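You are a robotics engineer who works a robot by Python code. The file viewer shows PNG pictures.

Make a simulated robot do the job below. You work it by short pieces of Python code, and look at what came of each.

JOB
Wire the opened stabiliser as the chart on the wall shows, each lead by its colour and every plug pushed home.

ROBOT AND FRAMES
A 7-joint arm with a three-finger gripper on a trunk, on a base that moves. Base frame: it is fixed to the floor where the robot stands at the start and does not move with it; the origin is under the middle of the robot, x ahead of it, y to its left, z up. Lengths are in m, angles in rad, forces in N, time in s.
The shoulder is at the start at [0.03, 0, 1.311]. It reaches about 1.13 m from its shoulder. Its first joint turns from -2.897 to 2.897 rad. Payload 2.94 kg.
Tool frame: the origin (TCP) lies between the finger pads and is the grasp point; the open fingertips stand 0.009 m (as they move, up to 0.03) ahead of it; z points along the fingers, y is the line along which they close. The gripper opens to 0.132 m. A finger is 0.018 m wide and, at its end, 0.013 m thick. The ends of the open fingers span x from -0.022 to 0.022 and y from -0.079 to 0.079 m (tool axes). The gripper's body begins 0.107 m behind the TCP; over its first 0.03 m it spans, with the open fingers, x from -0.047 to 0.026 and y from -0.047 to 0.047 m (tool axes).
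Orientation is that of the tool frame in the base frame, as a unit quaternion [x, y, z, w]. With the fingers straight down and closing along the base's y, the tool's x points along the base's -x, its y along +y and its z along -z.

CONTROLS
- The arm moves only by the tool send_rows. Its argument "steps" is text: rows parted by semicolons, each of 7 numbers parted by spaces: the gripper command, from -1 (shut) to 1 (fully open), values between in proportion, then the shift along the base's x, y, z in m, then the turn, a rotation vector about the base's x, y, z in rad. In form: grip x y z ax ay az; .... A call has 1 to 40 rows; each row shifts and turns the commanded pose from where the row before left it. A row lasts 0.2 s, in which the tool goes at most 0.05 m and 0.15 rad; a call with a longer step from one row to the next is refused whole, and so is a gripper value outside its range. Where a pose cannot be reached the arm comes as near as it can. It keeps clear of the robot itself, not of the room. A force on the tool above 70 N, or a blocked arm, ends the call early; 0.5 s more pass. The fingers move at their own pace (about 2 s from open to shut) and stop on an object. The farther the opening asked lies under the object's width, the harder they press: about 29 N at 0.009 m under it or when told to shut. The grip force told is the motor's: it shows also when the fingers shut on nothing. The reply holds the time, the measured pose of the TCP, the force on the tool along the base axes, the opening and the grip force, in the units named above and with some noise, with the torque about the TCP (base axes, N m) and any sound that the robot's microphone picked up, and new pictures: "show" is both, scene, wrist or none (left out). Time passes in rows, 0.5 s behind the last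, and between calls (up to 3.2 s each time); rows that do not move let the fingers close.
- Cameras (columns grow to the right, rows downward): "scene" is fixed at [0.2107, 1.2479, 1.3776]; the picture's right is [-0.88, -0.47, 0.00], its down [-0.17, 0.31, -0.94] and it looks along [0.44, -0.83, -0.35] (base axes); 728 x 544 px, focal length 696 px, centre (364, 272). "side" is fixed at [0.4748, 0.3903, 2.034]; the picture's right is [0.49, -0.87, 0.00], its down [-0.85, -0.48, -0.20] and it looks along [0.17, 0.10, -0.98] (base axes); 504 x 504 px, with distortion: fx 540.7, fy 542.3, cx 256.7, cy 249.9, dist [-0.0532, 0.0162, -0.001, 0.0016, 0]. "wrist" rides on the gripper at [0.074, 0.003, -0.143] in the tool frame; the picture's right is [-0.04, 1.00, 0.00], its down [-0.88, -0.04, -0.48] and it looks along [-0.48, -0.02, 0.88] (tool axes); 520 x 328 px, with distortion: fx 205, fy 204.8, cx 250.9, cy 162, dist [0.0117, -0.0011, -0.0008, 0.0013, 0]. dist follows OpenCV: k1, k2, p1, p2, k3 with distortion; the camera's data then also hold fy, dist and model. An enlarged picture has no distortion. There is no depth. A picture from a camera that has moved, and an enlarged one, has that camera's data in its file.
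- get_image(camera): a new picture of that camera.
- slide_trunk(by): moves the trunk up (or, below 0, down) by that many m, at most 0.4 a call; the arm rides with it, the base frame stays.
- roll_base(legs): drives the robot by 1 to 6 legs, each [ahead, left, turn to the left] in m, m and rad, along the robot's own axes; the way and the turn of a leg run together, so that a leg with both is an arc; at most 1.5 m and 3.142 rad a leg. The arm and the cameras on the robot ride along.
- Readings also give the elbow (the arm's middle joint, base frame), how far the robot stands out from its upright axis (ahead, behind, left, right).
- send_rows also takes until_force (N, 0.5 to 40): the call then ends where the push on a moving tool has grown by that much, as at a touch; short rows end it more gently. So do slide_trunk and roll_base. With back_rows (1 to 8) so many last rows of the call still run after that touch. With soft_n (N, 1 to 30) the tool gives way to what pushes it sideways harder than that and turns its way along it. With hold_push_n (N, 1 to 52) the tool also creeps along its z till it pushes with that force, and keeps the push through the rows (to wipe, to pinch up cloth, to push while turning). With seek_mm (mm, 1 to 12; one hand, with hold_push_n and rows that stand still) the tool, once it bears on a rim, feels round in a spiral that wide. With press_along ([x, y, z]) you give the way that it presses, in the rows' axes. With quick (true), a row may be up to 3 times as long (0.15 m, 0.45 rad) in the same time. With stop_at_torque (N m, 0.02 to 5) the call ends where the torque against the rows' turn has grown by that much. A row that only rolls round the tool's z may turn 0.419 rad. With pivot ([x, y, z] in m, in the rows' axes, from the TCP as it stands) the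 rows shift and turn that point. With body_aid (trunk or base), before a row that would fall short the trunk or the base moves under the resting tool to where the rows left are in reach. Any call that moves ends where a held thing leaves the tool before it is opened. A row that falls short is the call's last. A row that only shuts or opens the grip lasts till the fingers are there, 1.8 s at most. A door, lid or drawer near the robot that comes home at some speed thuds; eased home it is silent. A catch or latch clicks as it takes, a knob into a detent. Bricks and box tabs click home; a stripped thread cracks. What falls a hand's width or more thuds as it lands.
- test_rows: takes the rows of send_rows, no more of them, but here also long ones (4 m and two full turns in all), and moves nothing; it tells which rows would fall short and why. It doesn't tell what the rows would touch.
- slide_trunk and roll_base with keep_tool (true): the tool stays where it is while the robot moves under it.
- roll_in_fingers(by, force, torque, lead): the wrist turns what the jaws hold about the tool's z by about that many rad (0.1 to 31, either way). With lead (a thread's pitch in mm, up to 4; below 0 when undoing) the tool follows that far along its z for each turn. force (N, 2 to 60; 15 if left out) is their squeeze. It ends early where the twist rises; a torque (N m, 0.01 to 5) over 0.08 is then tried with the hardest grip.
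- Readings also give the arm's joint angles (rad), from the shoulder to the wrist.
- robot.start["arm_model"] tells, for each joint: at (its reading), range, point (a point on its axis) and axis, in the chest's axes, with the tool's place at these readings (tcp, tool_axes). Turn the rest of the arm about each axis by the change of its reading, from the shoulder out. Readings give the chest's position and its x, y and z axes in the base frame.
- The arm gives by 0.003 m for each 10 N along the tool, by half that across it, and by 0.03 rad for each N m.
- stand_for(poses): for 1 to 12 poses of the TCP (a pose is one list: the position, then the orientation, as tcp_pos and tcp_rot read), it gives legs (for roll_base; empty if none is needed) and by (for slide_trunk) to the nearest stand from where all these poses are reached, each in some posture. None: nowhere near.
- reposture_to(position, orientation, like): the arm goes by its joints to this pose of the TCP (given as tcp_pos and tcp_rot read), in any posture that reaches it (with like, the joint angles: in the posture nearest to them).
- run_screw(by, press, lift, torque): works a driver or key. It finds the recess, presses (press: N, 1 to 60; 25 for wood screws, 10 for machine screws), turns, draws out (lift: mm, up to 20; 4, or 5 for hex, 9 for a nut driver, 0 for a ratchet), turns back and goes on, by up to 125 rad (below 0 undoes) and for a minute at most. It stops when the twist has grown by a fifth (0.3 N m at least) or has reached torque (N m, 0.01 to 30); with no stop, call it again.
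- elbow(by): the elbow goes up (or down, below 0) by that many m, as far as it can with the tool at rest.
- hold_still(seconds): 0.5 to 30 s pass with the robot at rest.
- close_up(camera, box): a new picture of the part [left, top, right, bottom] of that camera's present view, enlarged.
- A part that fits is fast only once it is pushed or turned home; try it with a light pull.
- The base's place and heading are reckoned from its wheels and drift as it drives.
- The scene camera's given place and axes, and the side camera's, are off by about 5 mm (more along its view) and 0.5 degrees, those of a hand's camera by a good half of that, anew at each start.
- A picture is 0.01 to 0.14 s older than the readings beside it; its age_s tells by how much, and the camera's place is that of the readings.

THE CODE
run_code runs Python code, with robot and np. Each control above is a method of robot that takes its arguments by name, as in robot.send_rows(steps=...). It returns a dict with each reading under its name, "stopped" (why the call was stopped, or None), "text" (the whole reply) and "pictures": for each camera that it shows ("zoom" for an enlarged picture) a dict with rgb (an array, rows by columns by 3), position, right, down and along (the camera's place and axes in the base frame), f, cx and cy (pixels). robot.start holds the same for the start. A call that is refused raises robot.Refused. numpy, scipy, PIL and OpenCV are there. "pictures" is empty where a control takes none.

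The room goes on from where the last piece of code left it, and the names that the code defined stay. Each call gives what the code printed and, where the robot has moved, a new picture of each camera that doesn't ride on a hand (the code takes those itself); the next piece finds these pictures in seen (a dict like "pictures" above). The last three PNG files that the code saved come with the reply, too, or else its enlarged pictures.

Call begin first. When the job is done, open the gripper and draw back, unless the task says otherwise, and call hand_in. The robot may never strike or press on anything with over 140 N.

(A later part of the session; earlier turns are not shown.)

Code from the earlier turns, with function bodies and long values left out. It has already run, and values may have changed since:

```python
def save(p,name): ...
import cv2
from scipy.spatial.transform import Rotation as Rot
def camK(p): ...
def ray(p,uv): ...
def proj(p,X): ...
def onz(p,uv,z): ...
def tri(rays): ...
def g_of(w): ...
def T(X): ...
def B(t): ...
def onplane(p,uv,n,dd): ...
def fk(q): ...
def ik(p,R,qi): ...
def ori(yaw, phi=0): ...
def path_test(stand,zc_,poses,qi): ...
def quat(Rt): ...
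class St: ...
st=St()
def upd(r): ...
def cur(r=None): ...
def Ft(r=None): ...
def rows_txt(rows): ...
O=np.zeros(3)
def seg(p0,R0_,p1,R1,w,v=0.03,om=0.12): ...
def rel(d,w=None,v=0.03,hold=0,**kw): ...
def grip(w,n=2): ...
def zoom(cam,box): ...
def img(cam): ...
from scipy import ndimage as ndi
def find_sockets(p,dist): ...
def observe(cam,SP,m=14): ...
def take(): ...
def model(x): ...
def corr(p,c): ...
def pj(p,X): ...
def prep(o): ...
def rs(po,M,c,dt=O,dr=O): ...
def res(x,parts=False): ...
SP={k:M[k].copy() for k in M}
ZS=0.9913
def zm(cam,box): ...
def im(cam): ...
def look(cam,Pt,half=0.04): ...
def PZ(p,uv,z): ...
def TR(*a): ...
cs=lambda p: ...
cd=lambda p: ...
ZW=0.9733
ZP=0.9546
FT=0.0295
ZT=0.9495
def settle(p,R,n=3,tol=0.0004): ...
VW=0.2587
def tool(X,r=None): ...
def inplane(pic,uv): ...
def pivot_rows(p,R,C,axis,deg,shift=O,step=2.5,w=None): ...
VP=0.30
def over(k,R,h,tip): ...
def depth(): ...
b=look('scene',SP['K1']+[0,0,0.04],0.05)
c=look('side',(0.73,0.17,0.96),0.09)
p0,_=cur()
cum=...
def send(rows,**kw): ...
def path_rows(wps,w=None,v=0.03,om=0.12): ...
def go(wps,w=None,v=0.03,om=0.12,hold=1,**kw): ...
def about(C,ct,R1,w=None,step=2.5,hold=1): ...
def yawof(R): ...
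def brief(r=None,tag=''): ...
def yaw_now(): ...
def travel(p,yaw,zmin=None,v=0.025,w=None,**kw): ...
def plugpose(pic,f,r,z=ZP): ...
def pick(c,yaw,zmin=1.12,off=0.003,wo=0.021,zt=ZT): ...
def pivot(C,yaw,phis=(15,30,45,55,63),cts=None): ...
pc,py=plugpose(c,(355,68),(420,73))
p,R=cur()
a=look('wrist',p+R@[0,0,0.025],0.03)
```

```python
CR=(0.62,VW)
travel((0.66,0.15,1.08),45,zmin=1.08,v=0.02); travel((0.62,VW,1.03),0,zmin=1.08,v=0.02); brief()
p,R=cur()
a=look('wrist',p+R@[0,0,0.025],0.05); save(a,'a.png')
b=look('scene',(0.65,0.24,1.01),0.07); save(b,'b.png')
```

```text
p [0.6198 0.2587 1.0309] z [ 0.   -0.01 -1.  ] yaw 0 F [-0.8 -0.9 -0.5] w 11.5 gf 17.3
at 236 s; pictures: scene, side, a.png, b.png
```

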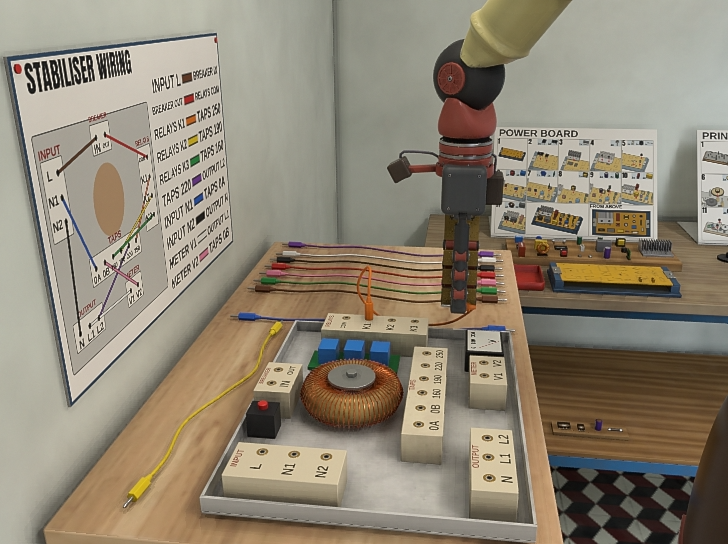

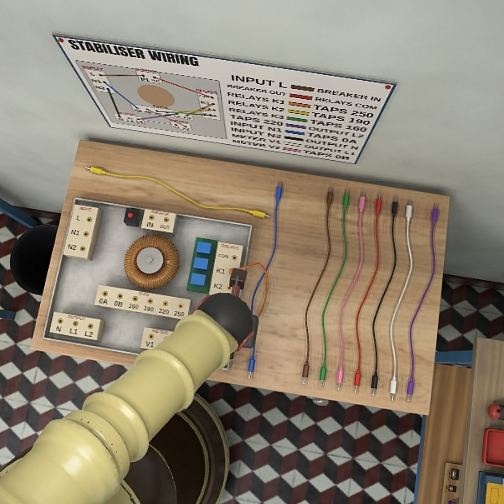

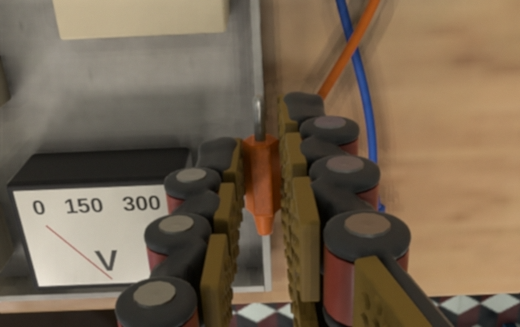

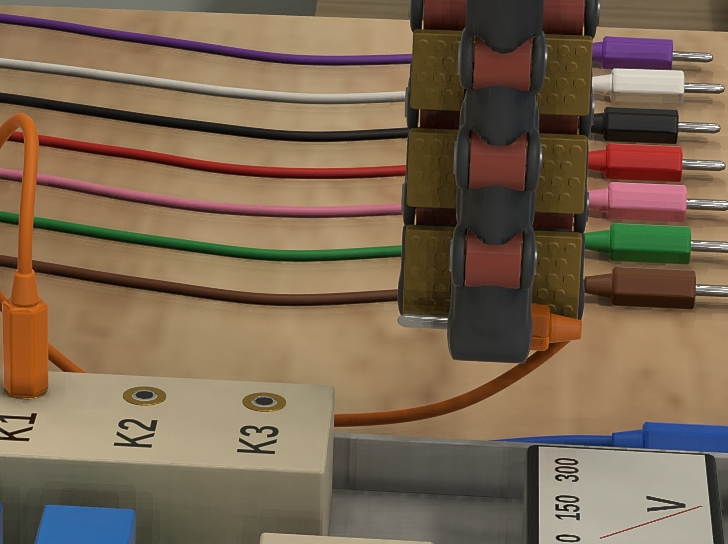

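```python
ok=pivot(CR,0); print(ok); p,R=cur()
b=look('scene',p+R@[0,0,0.02],0.03); save(b,'b.png')
a=look('wrist',p+R@[0,0,0.02],0.03); save(a,'c.png')
```

```text
wall p [0.6188 0.2579 1.0025] z [ 0.   -0.01 -1.  ] yaw 0 F [-0.3  0.4  1. ] w 11.5 gf 17.0 STOP:stopped in row 10: the force on the tool changed by as much 
phi15 [-1.9  1.1 25.6] p [0.6152 0.2597 1.004 ] z [ 0.26  0.   -0.97] yaw 360 F [ 0.9 -0.2  3.4] w 11.5 gf 7.0 
phi30 [-1.4  1.6 24. ] p [0.6092 0.2601 1.0003] z [ 0.5   0.01 -0.86] yaw 360 F [0.  0.  3.3] w 11.5 gf 6.2 
phi45 [-1.   1.2 23.3] p [0.6042 0.2597 0.996 ] z [ 0.71  0.01 -0.71] yaw 0 F [ 0.  -0.4  1.4] w 11.5 gf 6.6 
phi55 [-1.   1.  22.7] p [0.602  0.2596 0.9926] z [ 0.82  0.01 -0.57] yaw 0 F [0.5 1.2 2. ] w 11.5 gf 6.7 
phi63 [-1.5  2.  22.1] p [0.6011 0.2607 0.9903] z [ 0.89 -0.   -0.46] yaw 360 F [-0.4  0.4  0.2] w 11.5 gf 6.4 
up p [0.6198 0.2587 1.04  ] z [ 0. -0. -1.] yaw 0 F [ 0.2  0.8 -1.3] w 11.5 gf 15.6 
True
at 253 s; pictures: scene, side, b.png, c.png
```

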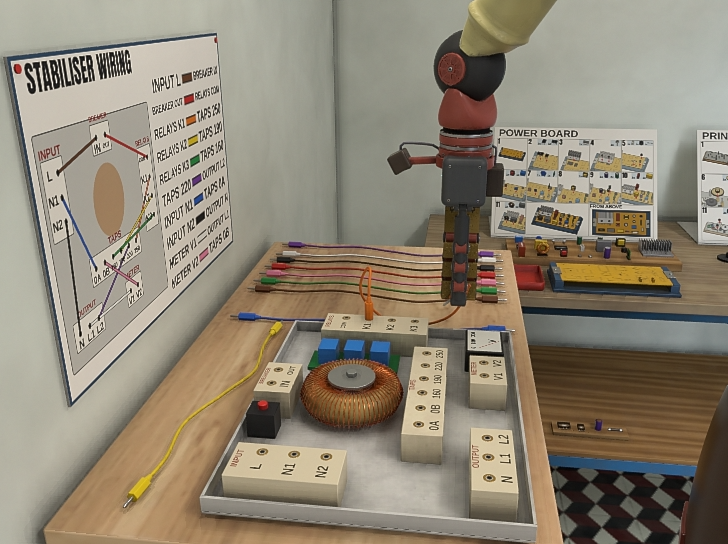

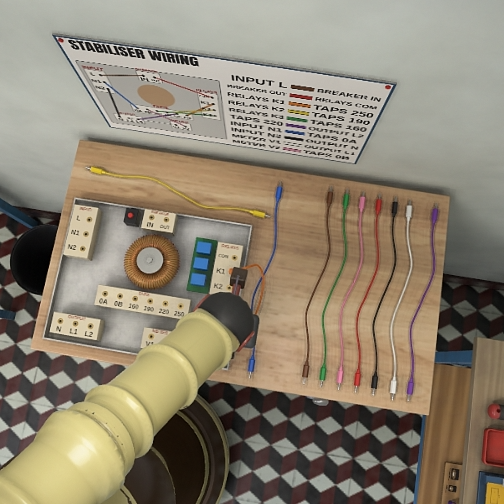

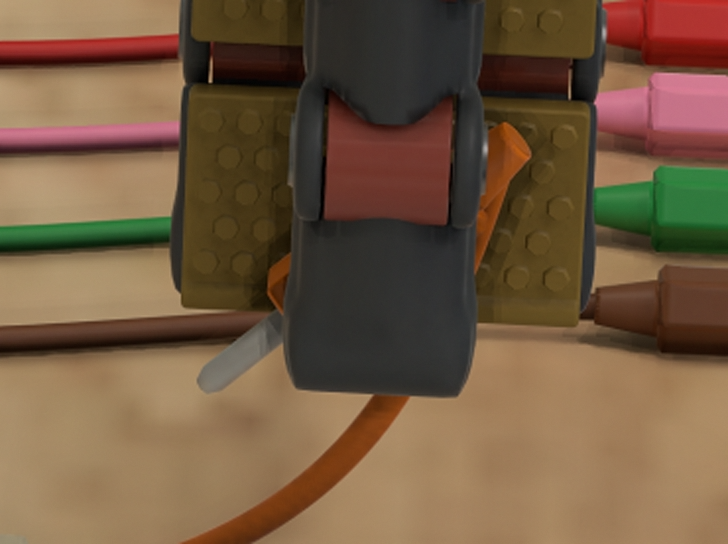

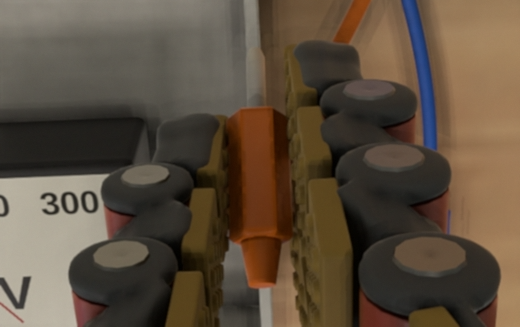

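```python
def pose2(b,tipuv,enduv):
    t=inplane(b,tipuv); e=inplane(b,enduv); d=t-e; th=np.degrees(np.arctan2(d[0],d[2])); print('tip',(t*1000).round(1),'end',(e*1000).round(1),'len %.1f theta %.1f'%(np.linalg.norm(d)*1000,th),'centre',((t-d/np.linalg.norm(d)*0.026)*1000).round(1)); return t,th
t,th=pose2(b,(200,388),(517,139))
UF=0.6547
go([((0.625,VP,1.04),ori(0)),((0.628,VP,ZS+FT+0.0008),ori(0))],v=0.006); brief()
for i in range(3):
    rel([0.005,0,0],v=0.001,hold=1); brief()
b=look('scene',(0.645,VP,0.995),0.025); save(b,'b.png')
a=look('wrist',(0.645,VP,0.995),0.025); save(a,'c.png')
```

```text
tip [17.5  0.  35. ] end [-15.8   0.    3.4] len 45.9 theta 46.5 centre [-1.4  0.  17.1]
 p [0.6291 0.3007 1.0204] z [ 0.  0. -1.] yaw 360 F [-0.2  0.5  0.3] w 11.5 gf 16.4 
 p [0.6331 0.3012 1.0211] z [ 0.  0. -1.] yaw 360 F [-0.1  0.4 -0.5] w 11.5 gf 16.0 
 p [0.6365 0.2995 1.0211] z [ 0.  0. -1.] yaw 360 F [0.1 0.7 0. ] w 11.5 gf 16.2 
 p [0.6366 0.2999 1.021 ] z [-0.01  0.01 -1.  ] yaw 0 F [-9.9  0.4  3.7] w 11.5 gf 16.1
at 260 s; pictures: scene, side, b.png, c.png
```

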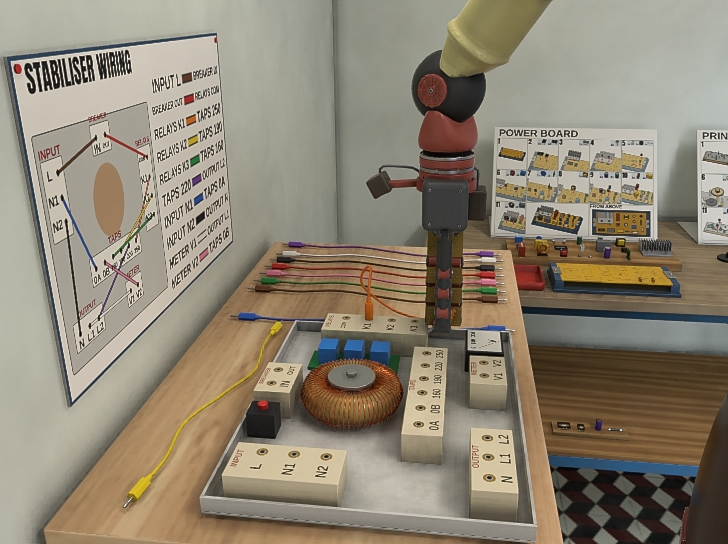

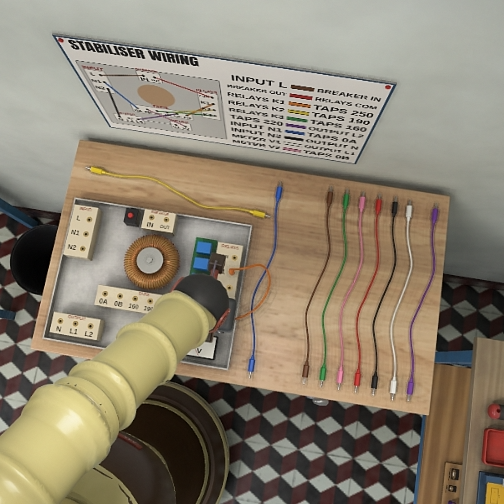

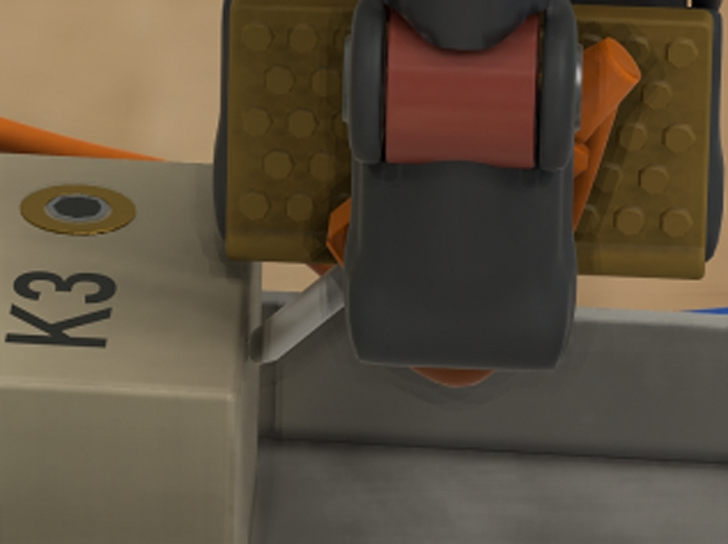

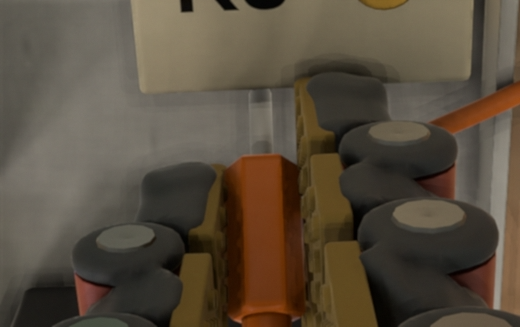

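```python
grip(0.0085,2); brief()
for d in [(0.002,0,0.003),(0.004,0,0.002),(0.004,0,0.0)]:
    rel(d,v=0.001,hold=1); brief()
b=look('scene',(0.645,VP,0.998),0.025); save(b,'b.png')
a=look('wrist',(0.645,VP,0.995),0.025); save(a,'c.png')
```

```text
p [0.6374 0.299  1.0209] z [-0.02  0.01 -1.  ] yaw 0 F [ 0.3 -0.1  0. ] w 11.5 gf 7.0 
 p [0.644  0.2985 1.0238] z [-0.01  0.   -1.  ] yaw 360 F [-2.4  0.7 -0.8] w 11.5 gf 7.1 
 p [0.6498 0.299  1.0269] z [-0. -0. -1.] yaw 360 F [-1.6 -1.1 -0.8] w 11.5 gf 6.3 
 p [0.6521 0.2992 1.0278] z [-0.  0. -1.] yaw 0 F [-0.7  0.2 -0.5] w 10.3 gf 3.8
at 266 s; pictures: scene, side, b.png, c.png
```

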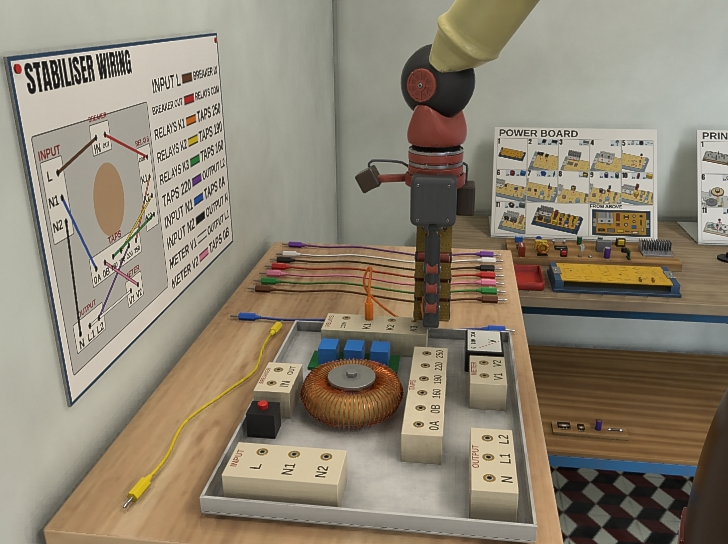

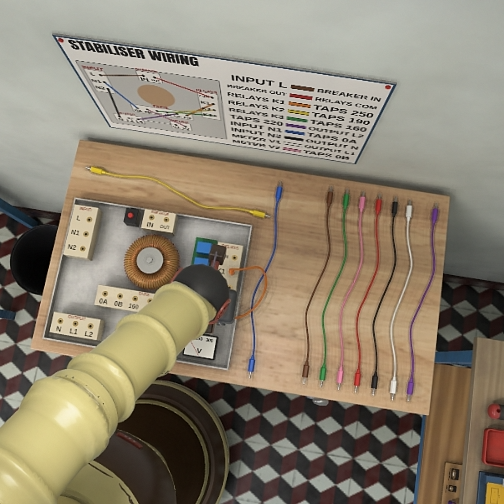

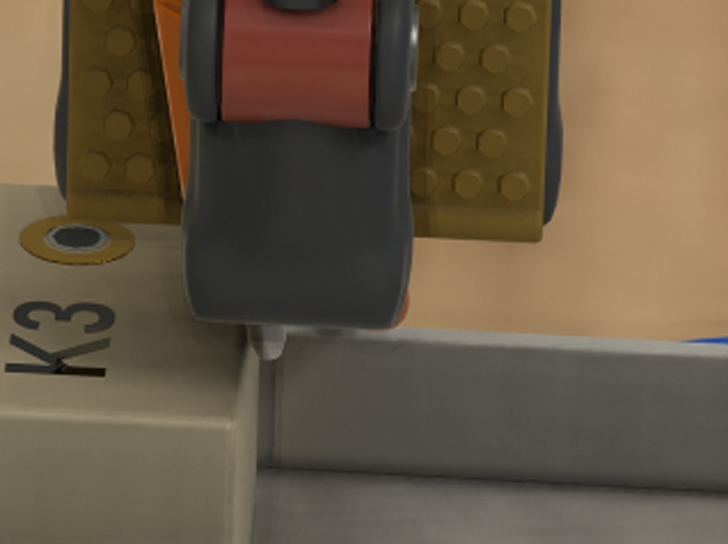

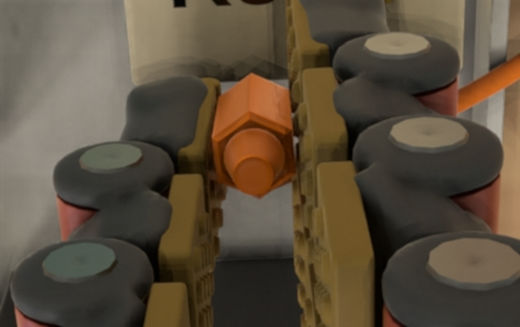

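```python
rel([-0.004,0,0],v=0.002); grip(0.003,2); brief()
rel([-0.005,0,0.05],v=0.01,hold=1); brief(); p,R=cur()
b=look('scene',p+R@[0,0,0.025],0.035); save(b,'b.png')
a=look('wrist',p+R@[0,0,0.02],0.03); save(a,'c.png')
```

```text
p [0.6484 0.2991 1.0271] z [-0.  0. -1.] yaw 0 F [ 0.2  0.2 -0.1] w 10.3 gf 15.3 
 p [0.6435 0.2988 1.077 ] z [-0.  0. -1.] yaw 0 F [-0.6 -0.2  0.1] w 10.3 gf 15.5
at 269 s; pictures: scene, side, b.png, c.png
```

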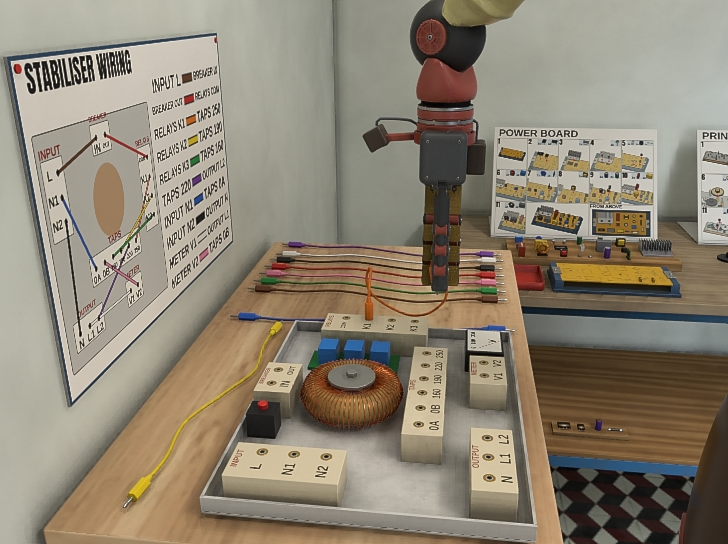

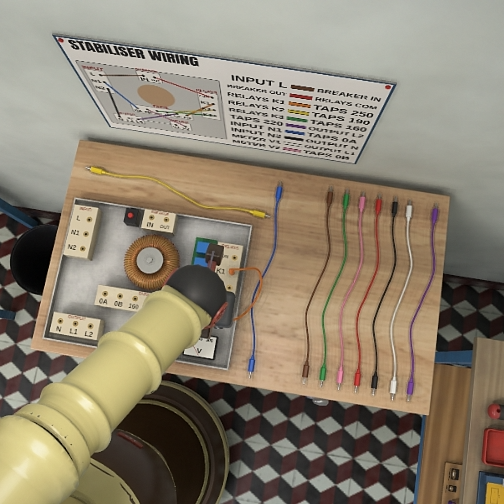

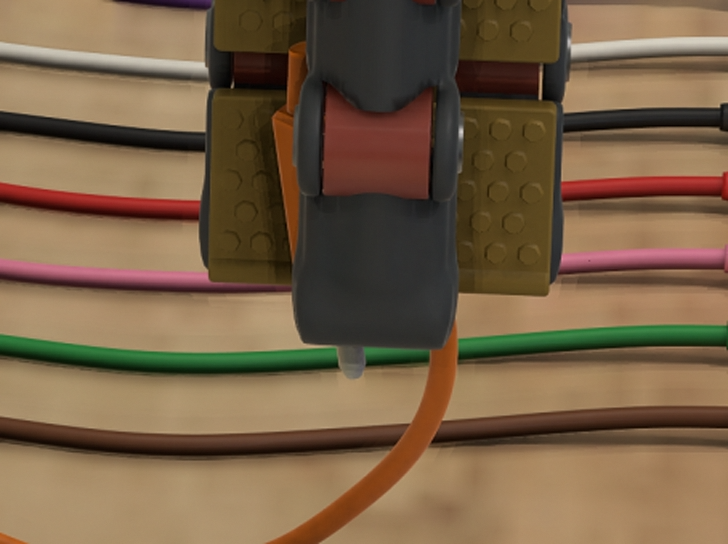

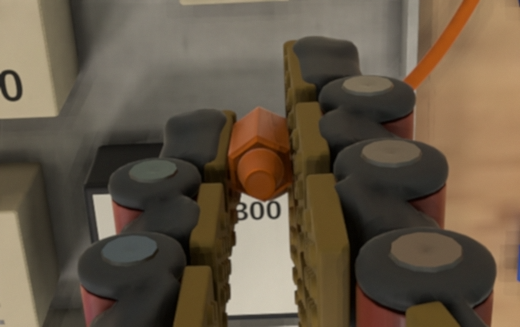

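```python
t,th=pose2(b,(352,379),(304,45))
X,e=TR(a,(259,181),b,(304,45)); print(tool(X),e)
tip=t.copy()
grip(0.0,2)
def oriP(yaw,th): return ori(yaw)@Rot.from_rotvec([0,-np.radians(th),0]).as_matrix()
Rg=oriP(180,th); print(Rg@[np.sin(np.radians(th)),0,np.cos(np.radians(th))])
travel((0.63,0.36,1.13),90,zmin=1.13,v=0.02,until_force=4); brief()
travel((0.66,0.47,1.12),160,v=0.02,until_force=4); brief()
travel((0.70,0.48,1.08),170,v=0.02,until_force=4); brief()
s1=im('scene'); save(s1['rgb'][180:500,200:560],'a.png')
travel((0.64,0.42,1.065),180,v=0.015,until_force=4); brief()
go([(over('250',Rg,0.02,tip),Rg),(over('250',Rg,0.004,tip),Rg)],v=0.006,until_force=4); brief()
b=look('scene',SP['250']+[0,0,0.012],0.025); save(b,'b.png')
a=look('wrist',SP['250']+[0,0,0.008],0.025); save(a,'c.png')
```

```text
tip [ 1.1  0.  40. ] end [ 8.5  0.  -5.8] len 46.3 theta -9.2 centre [ 5.2  0.  14.3]
[ 0.0085  0.0003 -0.0056] [0. 0.]
[-0.  0. -1.]
 p [0.6298 0.3617 1.1309] z [-0.  0. -1.] yaw 90 F [ 0.1  0.3 -0.2] w 9.9 gf 28.9 
 p [0.661  0.4698 1.1198] z [-0.01  0.   -1.  ] yaw 160 F [ 0.2 -0.2 -0.5] w 9.9 gf 29.3 
 p [0.698  0.479  1.0803] z [-0. -0. -1.] yaw 170 F [1.  0.2 0.2] w 9.9 gf 28.7 
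 p [0.6399 0.4194 1.0655] z [-0.01  0.   -1.  ] yaw 180 F [-0.1 -0.5 -0.4] w 9.9 gf 28.6 
 p [0.6615 0.3684 1.0363] z [-0.16  0.   -0.99] yaw 180 F [-0.3  1.   0.3] w 9.9 gf 29.0
at 290 s; pictures: scene, side, a.png, b.png, c.png
```

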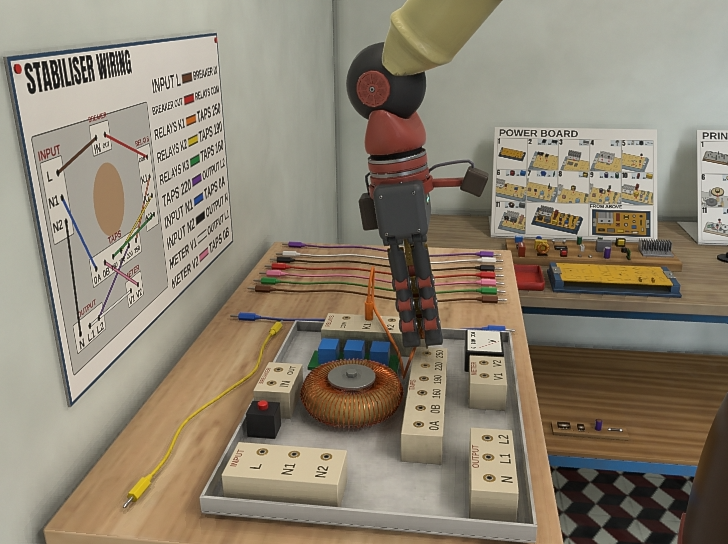

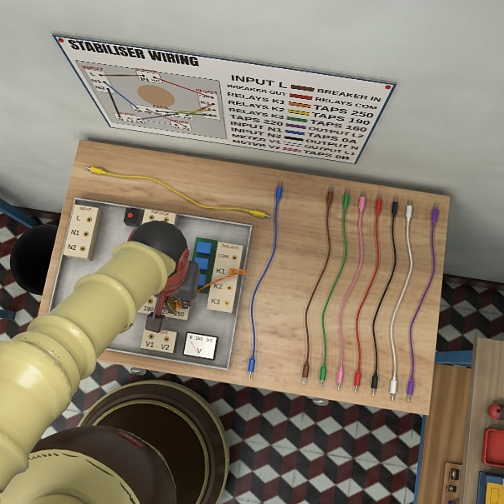

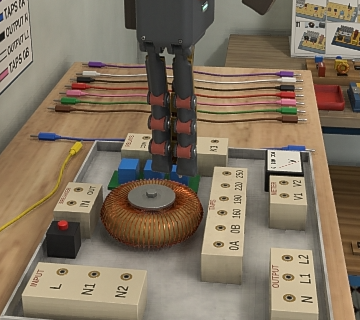

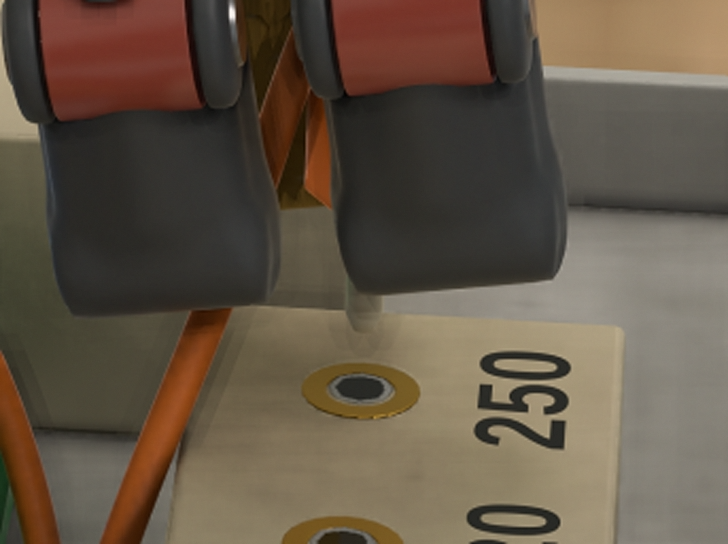

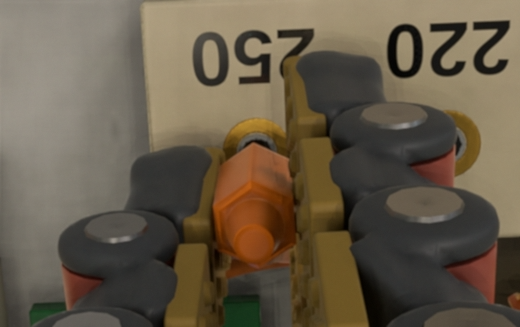

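```python
for i in range(4):
    r=rel([0,0,-0.003],v=0.001,until_force=9); brief(tag='d=%.4f'%depth())
    if r['stopped'] or Ft()[2]>12 or depth()>0.0075: break
b=look('scene',SP['250']+[0,0,0.012],0.025); save(b,'b.png')
```

```text
d=-0.0002 p [0.6617 0.3678 1.0308] z [-0.16  0.   -0.99] yaw 180 F [-0.5 -0.2 -0.5] w 9.9 gf 28.8 
d=0.0023 p [0.6622 0.3685 1.0283] z [-0.16  0.   -0.99] yaw 180 F [-0.6 -0.4  0.5] w 9.9 gf 28.4 
d=0.0042 p [0.6622 0.368  1.0264] z [-0.15  0.   -0.99] yaw 180 F [ 1.2 -0.5  1.1] w 9.9 gf 28.7 
d=0.0043 p [0.6625 0.3682 1.0264] z [-0.15  0.   -0.99] yaw 180 F [ 1.1 -2.4  3.2] w 9.9 gf 28.7
at 294 s; pictures: scene, side, b.png
```

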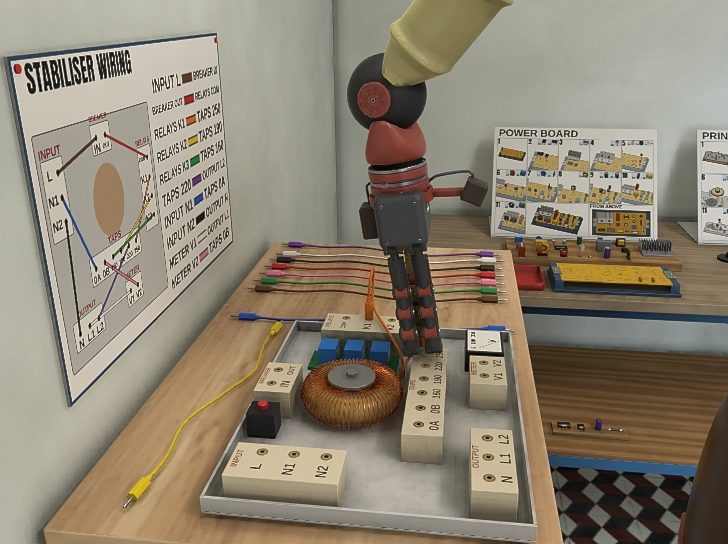

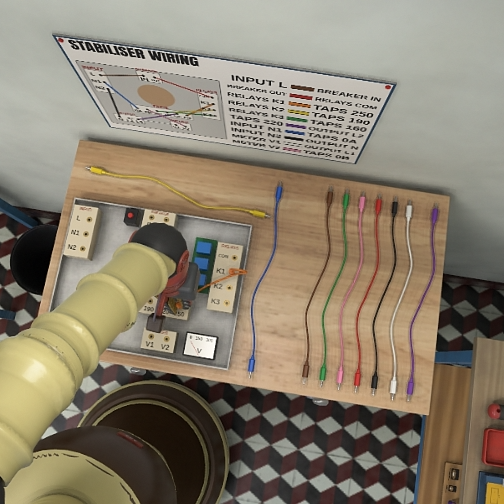

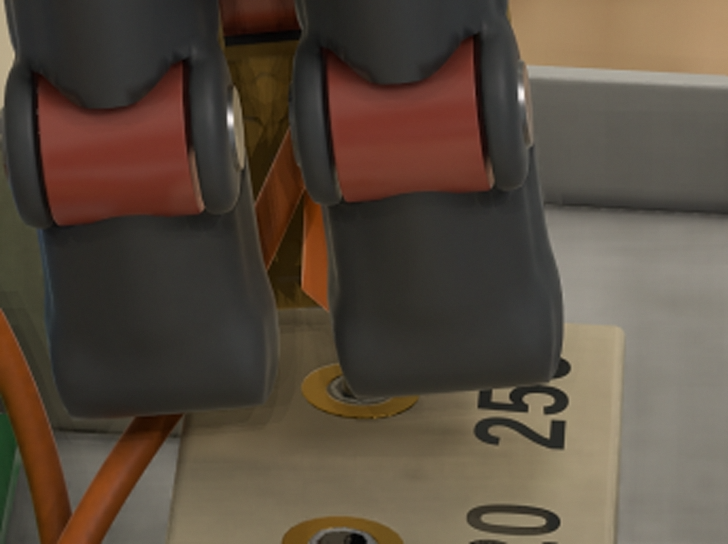

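```python
for i in range(3):
    r=rel([0,0,-0.002],v=0.001,until_force=8); brief(tag='d=%.4f'%depth())
    if r['stopped'] or Ft()[2]>10 or depth()>0.0065: break
d0=depth()
b=look('scene',SP['250']+[0,0,0.012],0.025); save(b,'a.png')
if d0>0.0055:
    go([(cur()[0]+[0,0,-0.001],None)]); grip(0.016,2); brief()
    go([(SP['250']+[0,0,FT+0.014-d0+0.007],ori(180))],v=0.003,om=0.04,until_force=3); brief()
    b=look('scene',SP['250']+[0,0,0.012],0.025); save(b,'b.png')
    a=look('wrist',SP['250']+[0,0,0.012],0.025); save(a,'c.png')
```

```text
d=0.0075 p [0.6624 0.3674 1.0232] z [-0.15  0.   -0.99] yaw 180 F [-0.3 -3.   8.4] w 9.9 gf 28.9 
 p [0.6639 0.3684 1.0238] z [-0.15  0.   -0.99] yaw 180 F [ 0.8 -0.1  1.8] w 15.5 gf 0.0 
 p [0.6546 0.3697 1.0356] z [-0. -0. -1.] yaw 180 F [-0.2  1.1 -0.2] w 15.5 gf 0.1
at 299 s; pictures: scene, side, a.png, b.png, c.png
```

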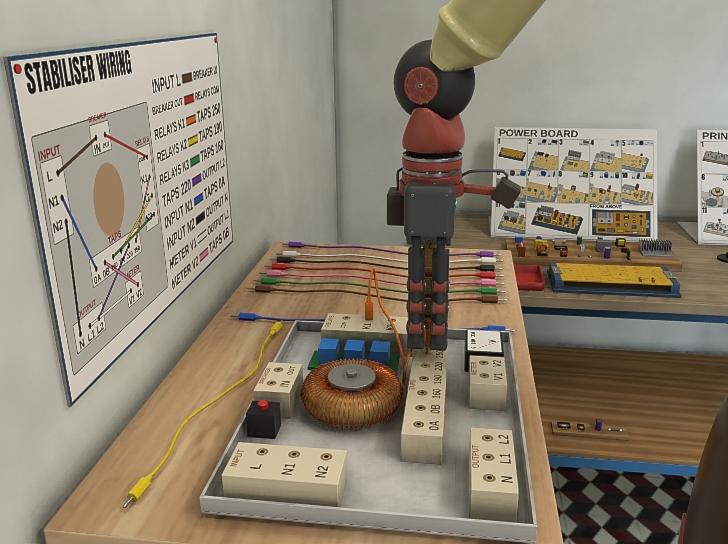

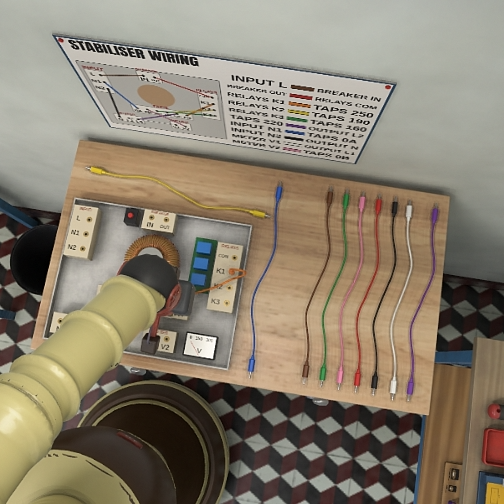

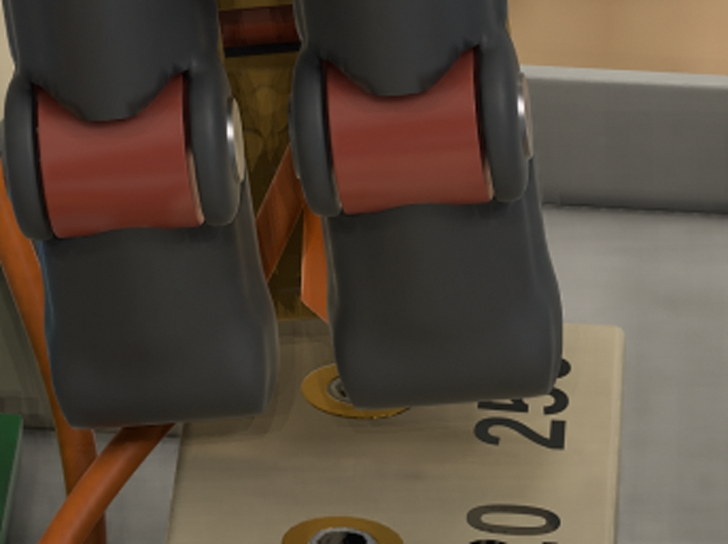

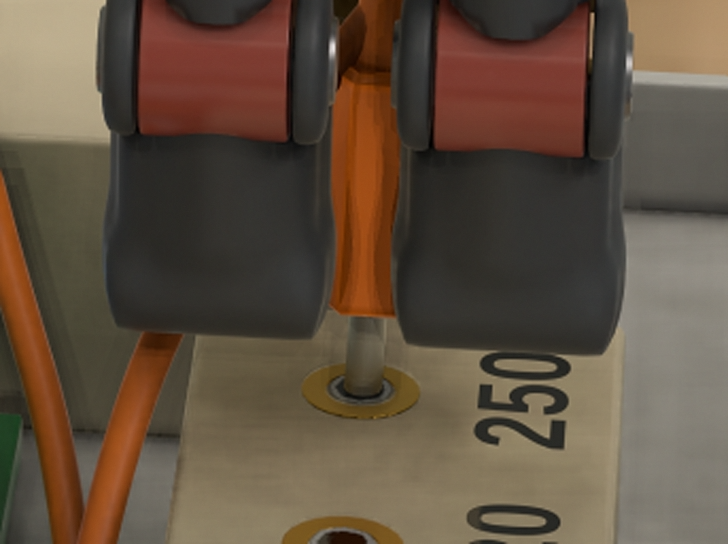

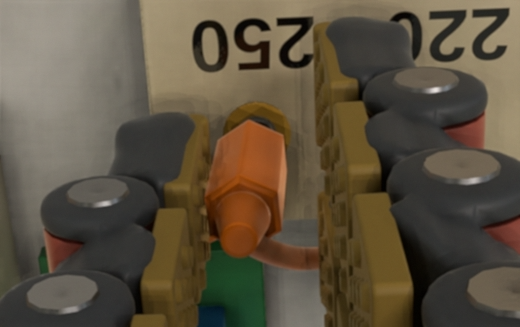

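```python
def push_home(nmax=8):
    st.heard=[]; z0=cur()[0][2]
    for i in range(nmax):
        r=rel([0,0,-0.003],v=0.001,until_force=14); brief(tag='dz=%.1f'%((z0-cur()[0][2])*1000))
        if any('snap' in h for h in st.heard):
            if Ft()[2]<14: r=rel([0,0,-0.004],v=0.001,until_force=8); brief(tag='dz=%.1f'%((z0-cur()[0][2])*1000))
            return True
        if r['stopped'] or Ft()[2]>20: return False
    return False
def release(w=0.018):
    p,R=cur(); go([(p+[0,0,-0.001],None)],hold=0); grip(w,2); brief(tag='open')
def leave(sgn=1,dist=0.035,up=0.004):
    R=cur()[1]; d=R[:,0]*sgn; d[2]=0
    r=rel(d/np.linalg.norm(d)*dist+[0,0,up],v=0.003,until_force=2.5); brief(tag='side'); return not r['stopped']
def rise(z=1.14):
    r=go([([st.cp[0],st.cp[1],z],None)],v=0.005,hold=0,until_force=2.5); brief(tag='rise'); return not r['stopped']
rel([-0.001,-0.0012,0],hold=1); grip(0.001,3); brief()
ok=push_home(); print(ok)
if ok:
    release(); leave()
b=look('scene',SP['250']+[0.01,0,0.025],0.05); save(b,'b.png')
a=look('wrist',SP['250']+[0,0,0.02],0.05); save(a,'c.png')
```

```text
p [0.6514 0.3683 1.0345] z [-0.   -0.01 -1.  ] yaw 180 F [ 0.3 -1.3  0.2] w 9.6 gf 29.1 
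dz=0.7 p [0.6513 0.3682 1.0338] z [ 0.   -0.01 -1.  ] yaw 180 F [ 1.7 -1.2  4. ] w 9.6 gf 29.2 
dz=3.0 p [0.6531 0.3678 1.0315] z [ 0.   -0.01 -1.  ] yaw 180 F [ 0.3 -1.5  6.3] w 9.6 gf 28.8 
dz=4.7 p [0.6526 0.3663 1.0298] z [-0.   -0.01 -1.  ] yaw 180 F [-0.5 -1.9 11.7] w 9.6 gf 29.0 
dz=6.5 p [0.6532 0.3673 1.028 ] z [-0.   -0.01 -1.  ] yaw 180 F [-1.8 -0.2 15.3] w 9.6 gf 29.1 
   >> ['heard: snap']
dz=9.7 p [0.6535 0.3682 1.0248] z [-0.   -0.01 -1.  ] yaw 180 F [ 1.3 -2.4 12.1] w 9.6 gf 28.7 
dz=9.9 p [0.6539 0.368  1.0246] z [-0.01 -0.   -1.  ] yaw 180 F [-0.9  0.   1.9] w 9.6 gf 28.6 STOP:stopped in row 4: the force on the tool changed by as much a
True
open p [0.6538 0.3682 1.0248] z [-0.02 -0.01 -1.  ] yaw 180 F [ 0.4 -0.7 -0.4] w 18.5 gf 0.1 
side p [0.6189 0.3676 1.0285] z [-0.   -0.01 -1.  ] yaw 180 F [-0.  -0.1  1.1] w 18.5 gf 0.0
at 311 s; pictures: scene, side, b.png, c.png
```

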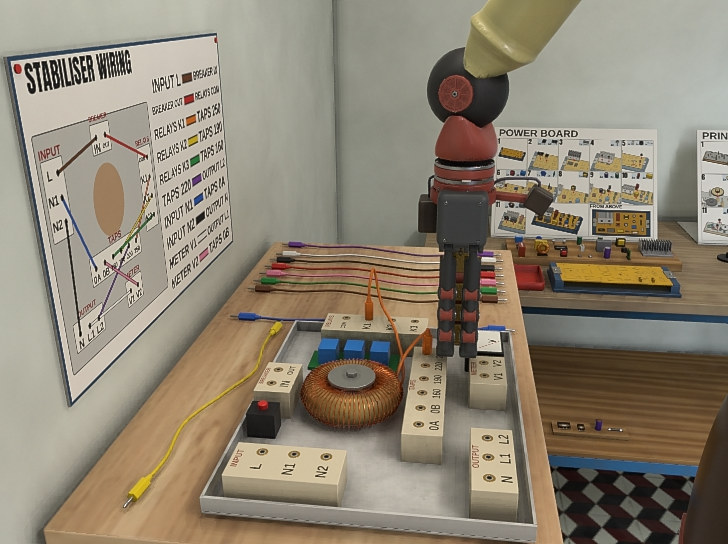

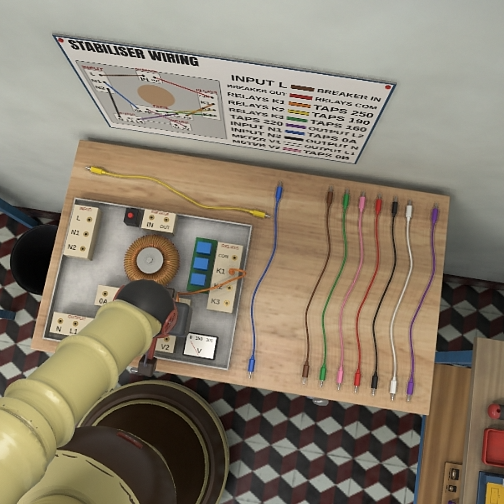

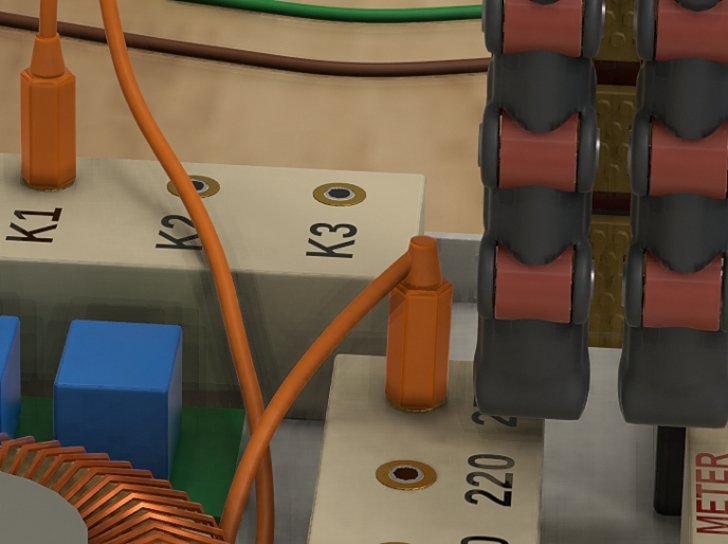

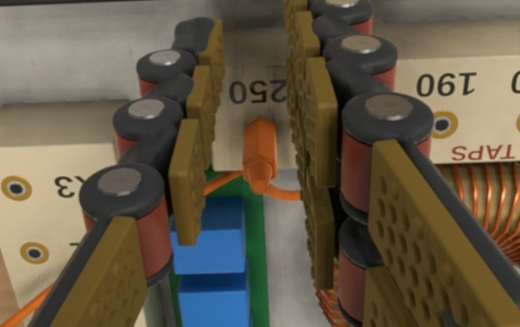

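```python
rise(); 
def park(): travel((0.50,0.62,1.17),max(90,min(220,yaw_now())),zmin=1.15,v=0.035)
park()
a=look('side',(0.71,0.34,1.0),0.10); save(a,'a.png')
b=look('side',(0.87,0.25,ZP),0.05); save(b,'b.png')
c=look('side',(0.905,0.59,ZP),0.05); save(c,'c.png')
```

```text
rise p [0.6219 0.3679 1.1397] z [-0.   -0.01 -1.  ] yaw 180 F [ 0.2 -0.7  0.4] w 18.5 gf 0.0
at 319 s; pictures: scene, side, a.png, b.png, c.png
```

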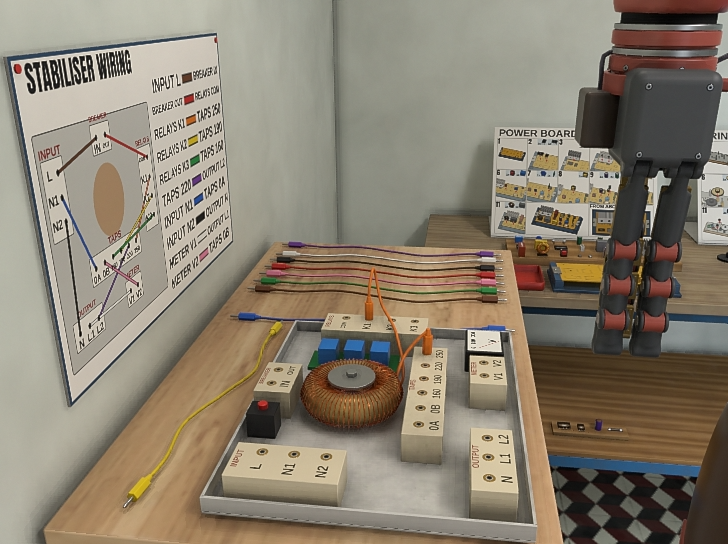

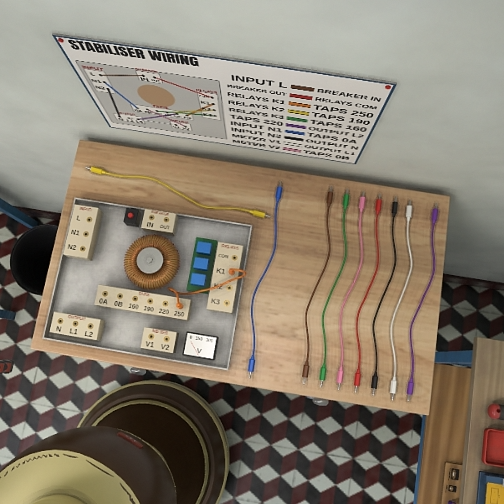

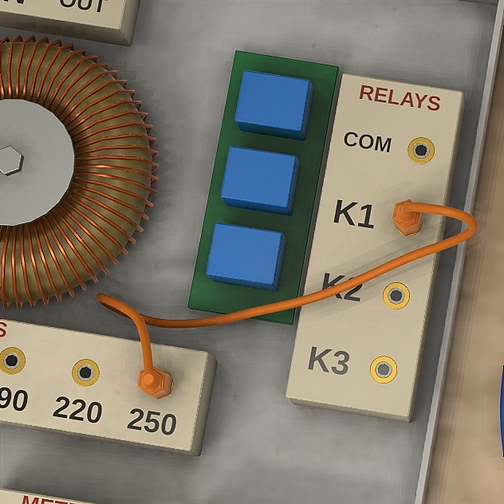

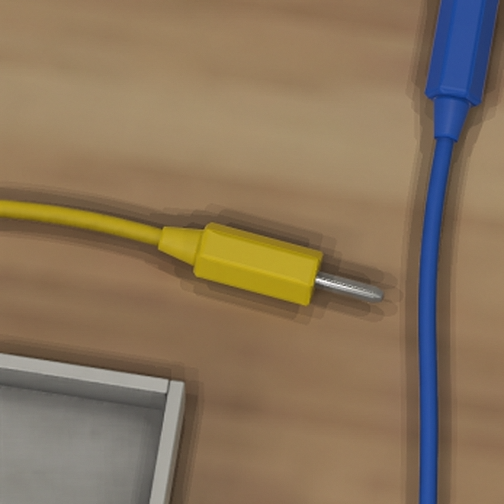

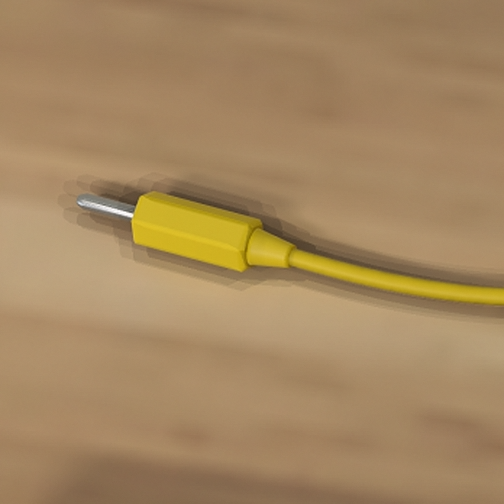

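```python
def hsvmask(rgb,col):
    h=cv2.cvtColor(np.ascontiguousarray(rgb),cv2.COLOR_RGB2HSV).astype(int); H,S_,V_=h[...,0],h[...,1],h[...,2]
    return {'orange':(H>=8)&(H<=16)&(S_>190),'yellow':(H>=22)&(H<=32)&(S_>170),'green':(H>=55)&(H<=80)&(S_>130),'blue':(H>=105)&(H<=120)&(S_>140),'red':((H<=4)|(H>=175))&(S_>170),'pink':(H>=160)&(H<=175)&(S_>60)&(S_<170)&(V_>110),'purple':(H>=130)&(H<=150)&(S_>110)}[col]
def along_ray(pa,uv,pb,mask,zr=(0.95,1.10)):
    zs=np.arange(zr[0],zr[1],0.001); X=np.array([onz(pa,uv,z) for z in zs]); q=np.round(proj(pb,X)).astype(int); H,W=mask.shape
    hit=np.array([0<=x<W and 0<=y<H and mask[y,x] for x,y in q]); lab,n=ndi.label(hit)
    return [T(X[lab==i+1].mean(0)).round(3).tolist() for i in range(n)]
s=look('scene',(0.70,0.32,1.015),0.075); m=hsvmask(s['rgb'],'orange')
for uv in [(450,212),(470,228),(430,252),(400,265),(360,282),(320,298),(260,312),(200,322)]: print(uv,along_ray(a,uv,s,m))
yp,yy=plugpose(b,(314,280),(200,250)); yp2,yy2=plugpose(c,(135,214),(252,243))
save(s,'a.png')
```

```text
(450, 212) [[0.74, 0.266, 0.986], [0.735, 0.264, 1.023]]
(470, 228) [[0.738, 0.258, 0.966], [0.738, 0.258, 0.968], [0.737, 0.257, 0.972], [0.734, 0.256, 0.991], [0.731, 0.255, 1.013], [0.727, 0.254, 1.039], [0.726, 0.254, 1.046], [0.725, 0.253, 1.056]]
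(430, 252) [[0.719, 0.27, 1.011], [0.719, 0.269, 1.016], [0.718, 0.269, 1.019], [0.714, 0.267, 1.05], [0.713, 0.267, 1.06]]
(400, 265) [[0.713, 0.281, 1.006], [0.711, 0.28, 1.021]]
(360, 282) [[0.705, 0.296, 1.0], [0.701, 0.294, 1.026]]
(320, 298) [[0.697, 0.311, 0.994], [0.692, 0.307, 1.031]]
(260, 312) [[0.688, 0.335, 0.983], [0.682, 0.328, 1.039], [0.679, 0.325, 1.069]]
(200, 322) [[0.682, 0.36, 0.967], [0.681, 0.359, 0.973], [0.681, 0.359, 0.98]]
plug len 23.5 [0.8676 0.2486 0.9546] yaw 263.8
plug len 24.8 [0.9081 0.6031 0.9546] yaw 84.6
at 319 s; pictures: a.png
```

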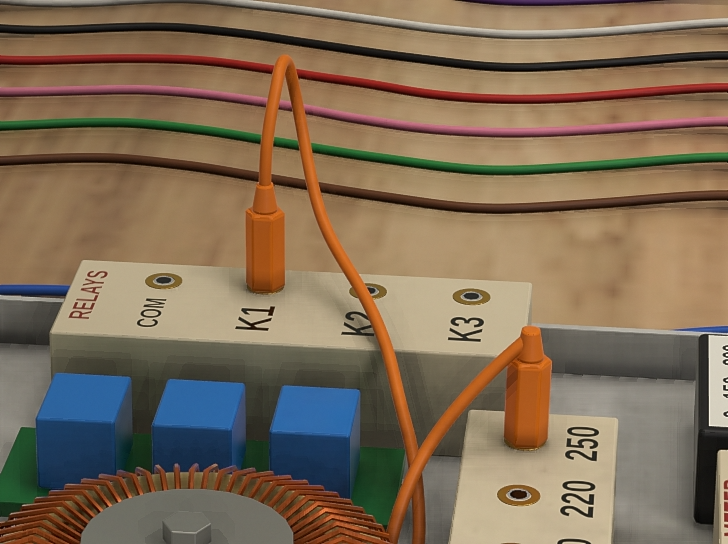

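```python
ok=pick(yp,yy,zmin=1.15,off=0.0065); p,R=cur()
a=look('wrist',p+R@[0,0,0.025],0.03); save(a,'a.png')
if ok:
    wps=[((0.865,0.30,1.12),ori(264)),((0.86,0.32,1.22),ori(264)),((0.84,0.27,1.32),ori(250)),((0.80,0.19,1.36),ori(220))]
    print(robot.test_rows(steps=rows_txt(path_rows(wps)[0]))['text'])
    go(wps,v=0.02); upd(robot.hold_still(seconds=1.5)); brief()
```

```text
table p [0.867  0.2403 0.9795] z [-0.01  0.   -1.  ] yaw 264 F [ 0.3 -0.   0.1] w 21.2 gf 0.0 STOP:stopped in row 7: the force on the tool changed by as much a
grip p [0.8669 0.2396 0.9788] z [-0.01  0.   -1.  ] yaw 264 F [ 0.1 -0.   0. ] w 11.6 gf 16.5 
lift p [0.8682 0.2413 1.0195] z [-0.01  0.   -1.  ] yaw 264 F [0.1 0.2 0. ] w 11.6 gf 16.5 
every row is in reach
 p [0.7987 0.1882 1.3611] z [-0. -0. -1.] yaw 220 F [ 0. -0. -0.] w 11.6 gf 16.3
at 341 s; pictures: scene, side, a.png
```

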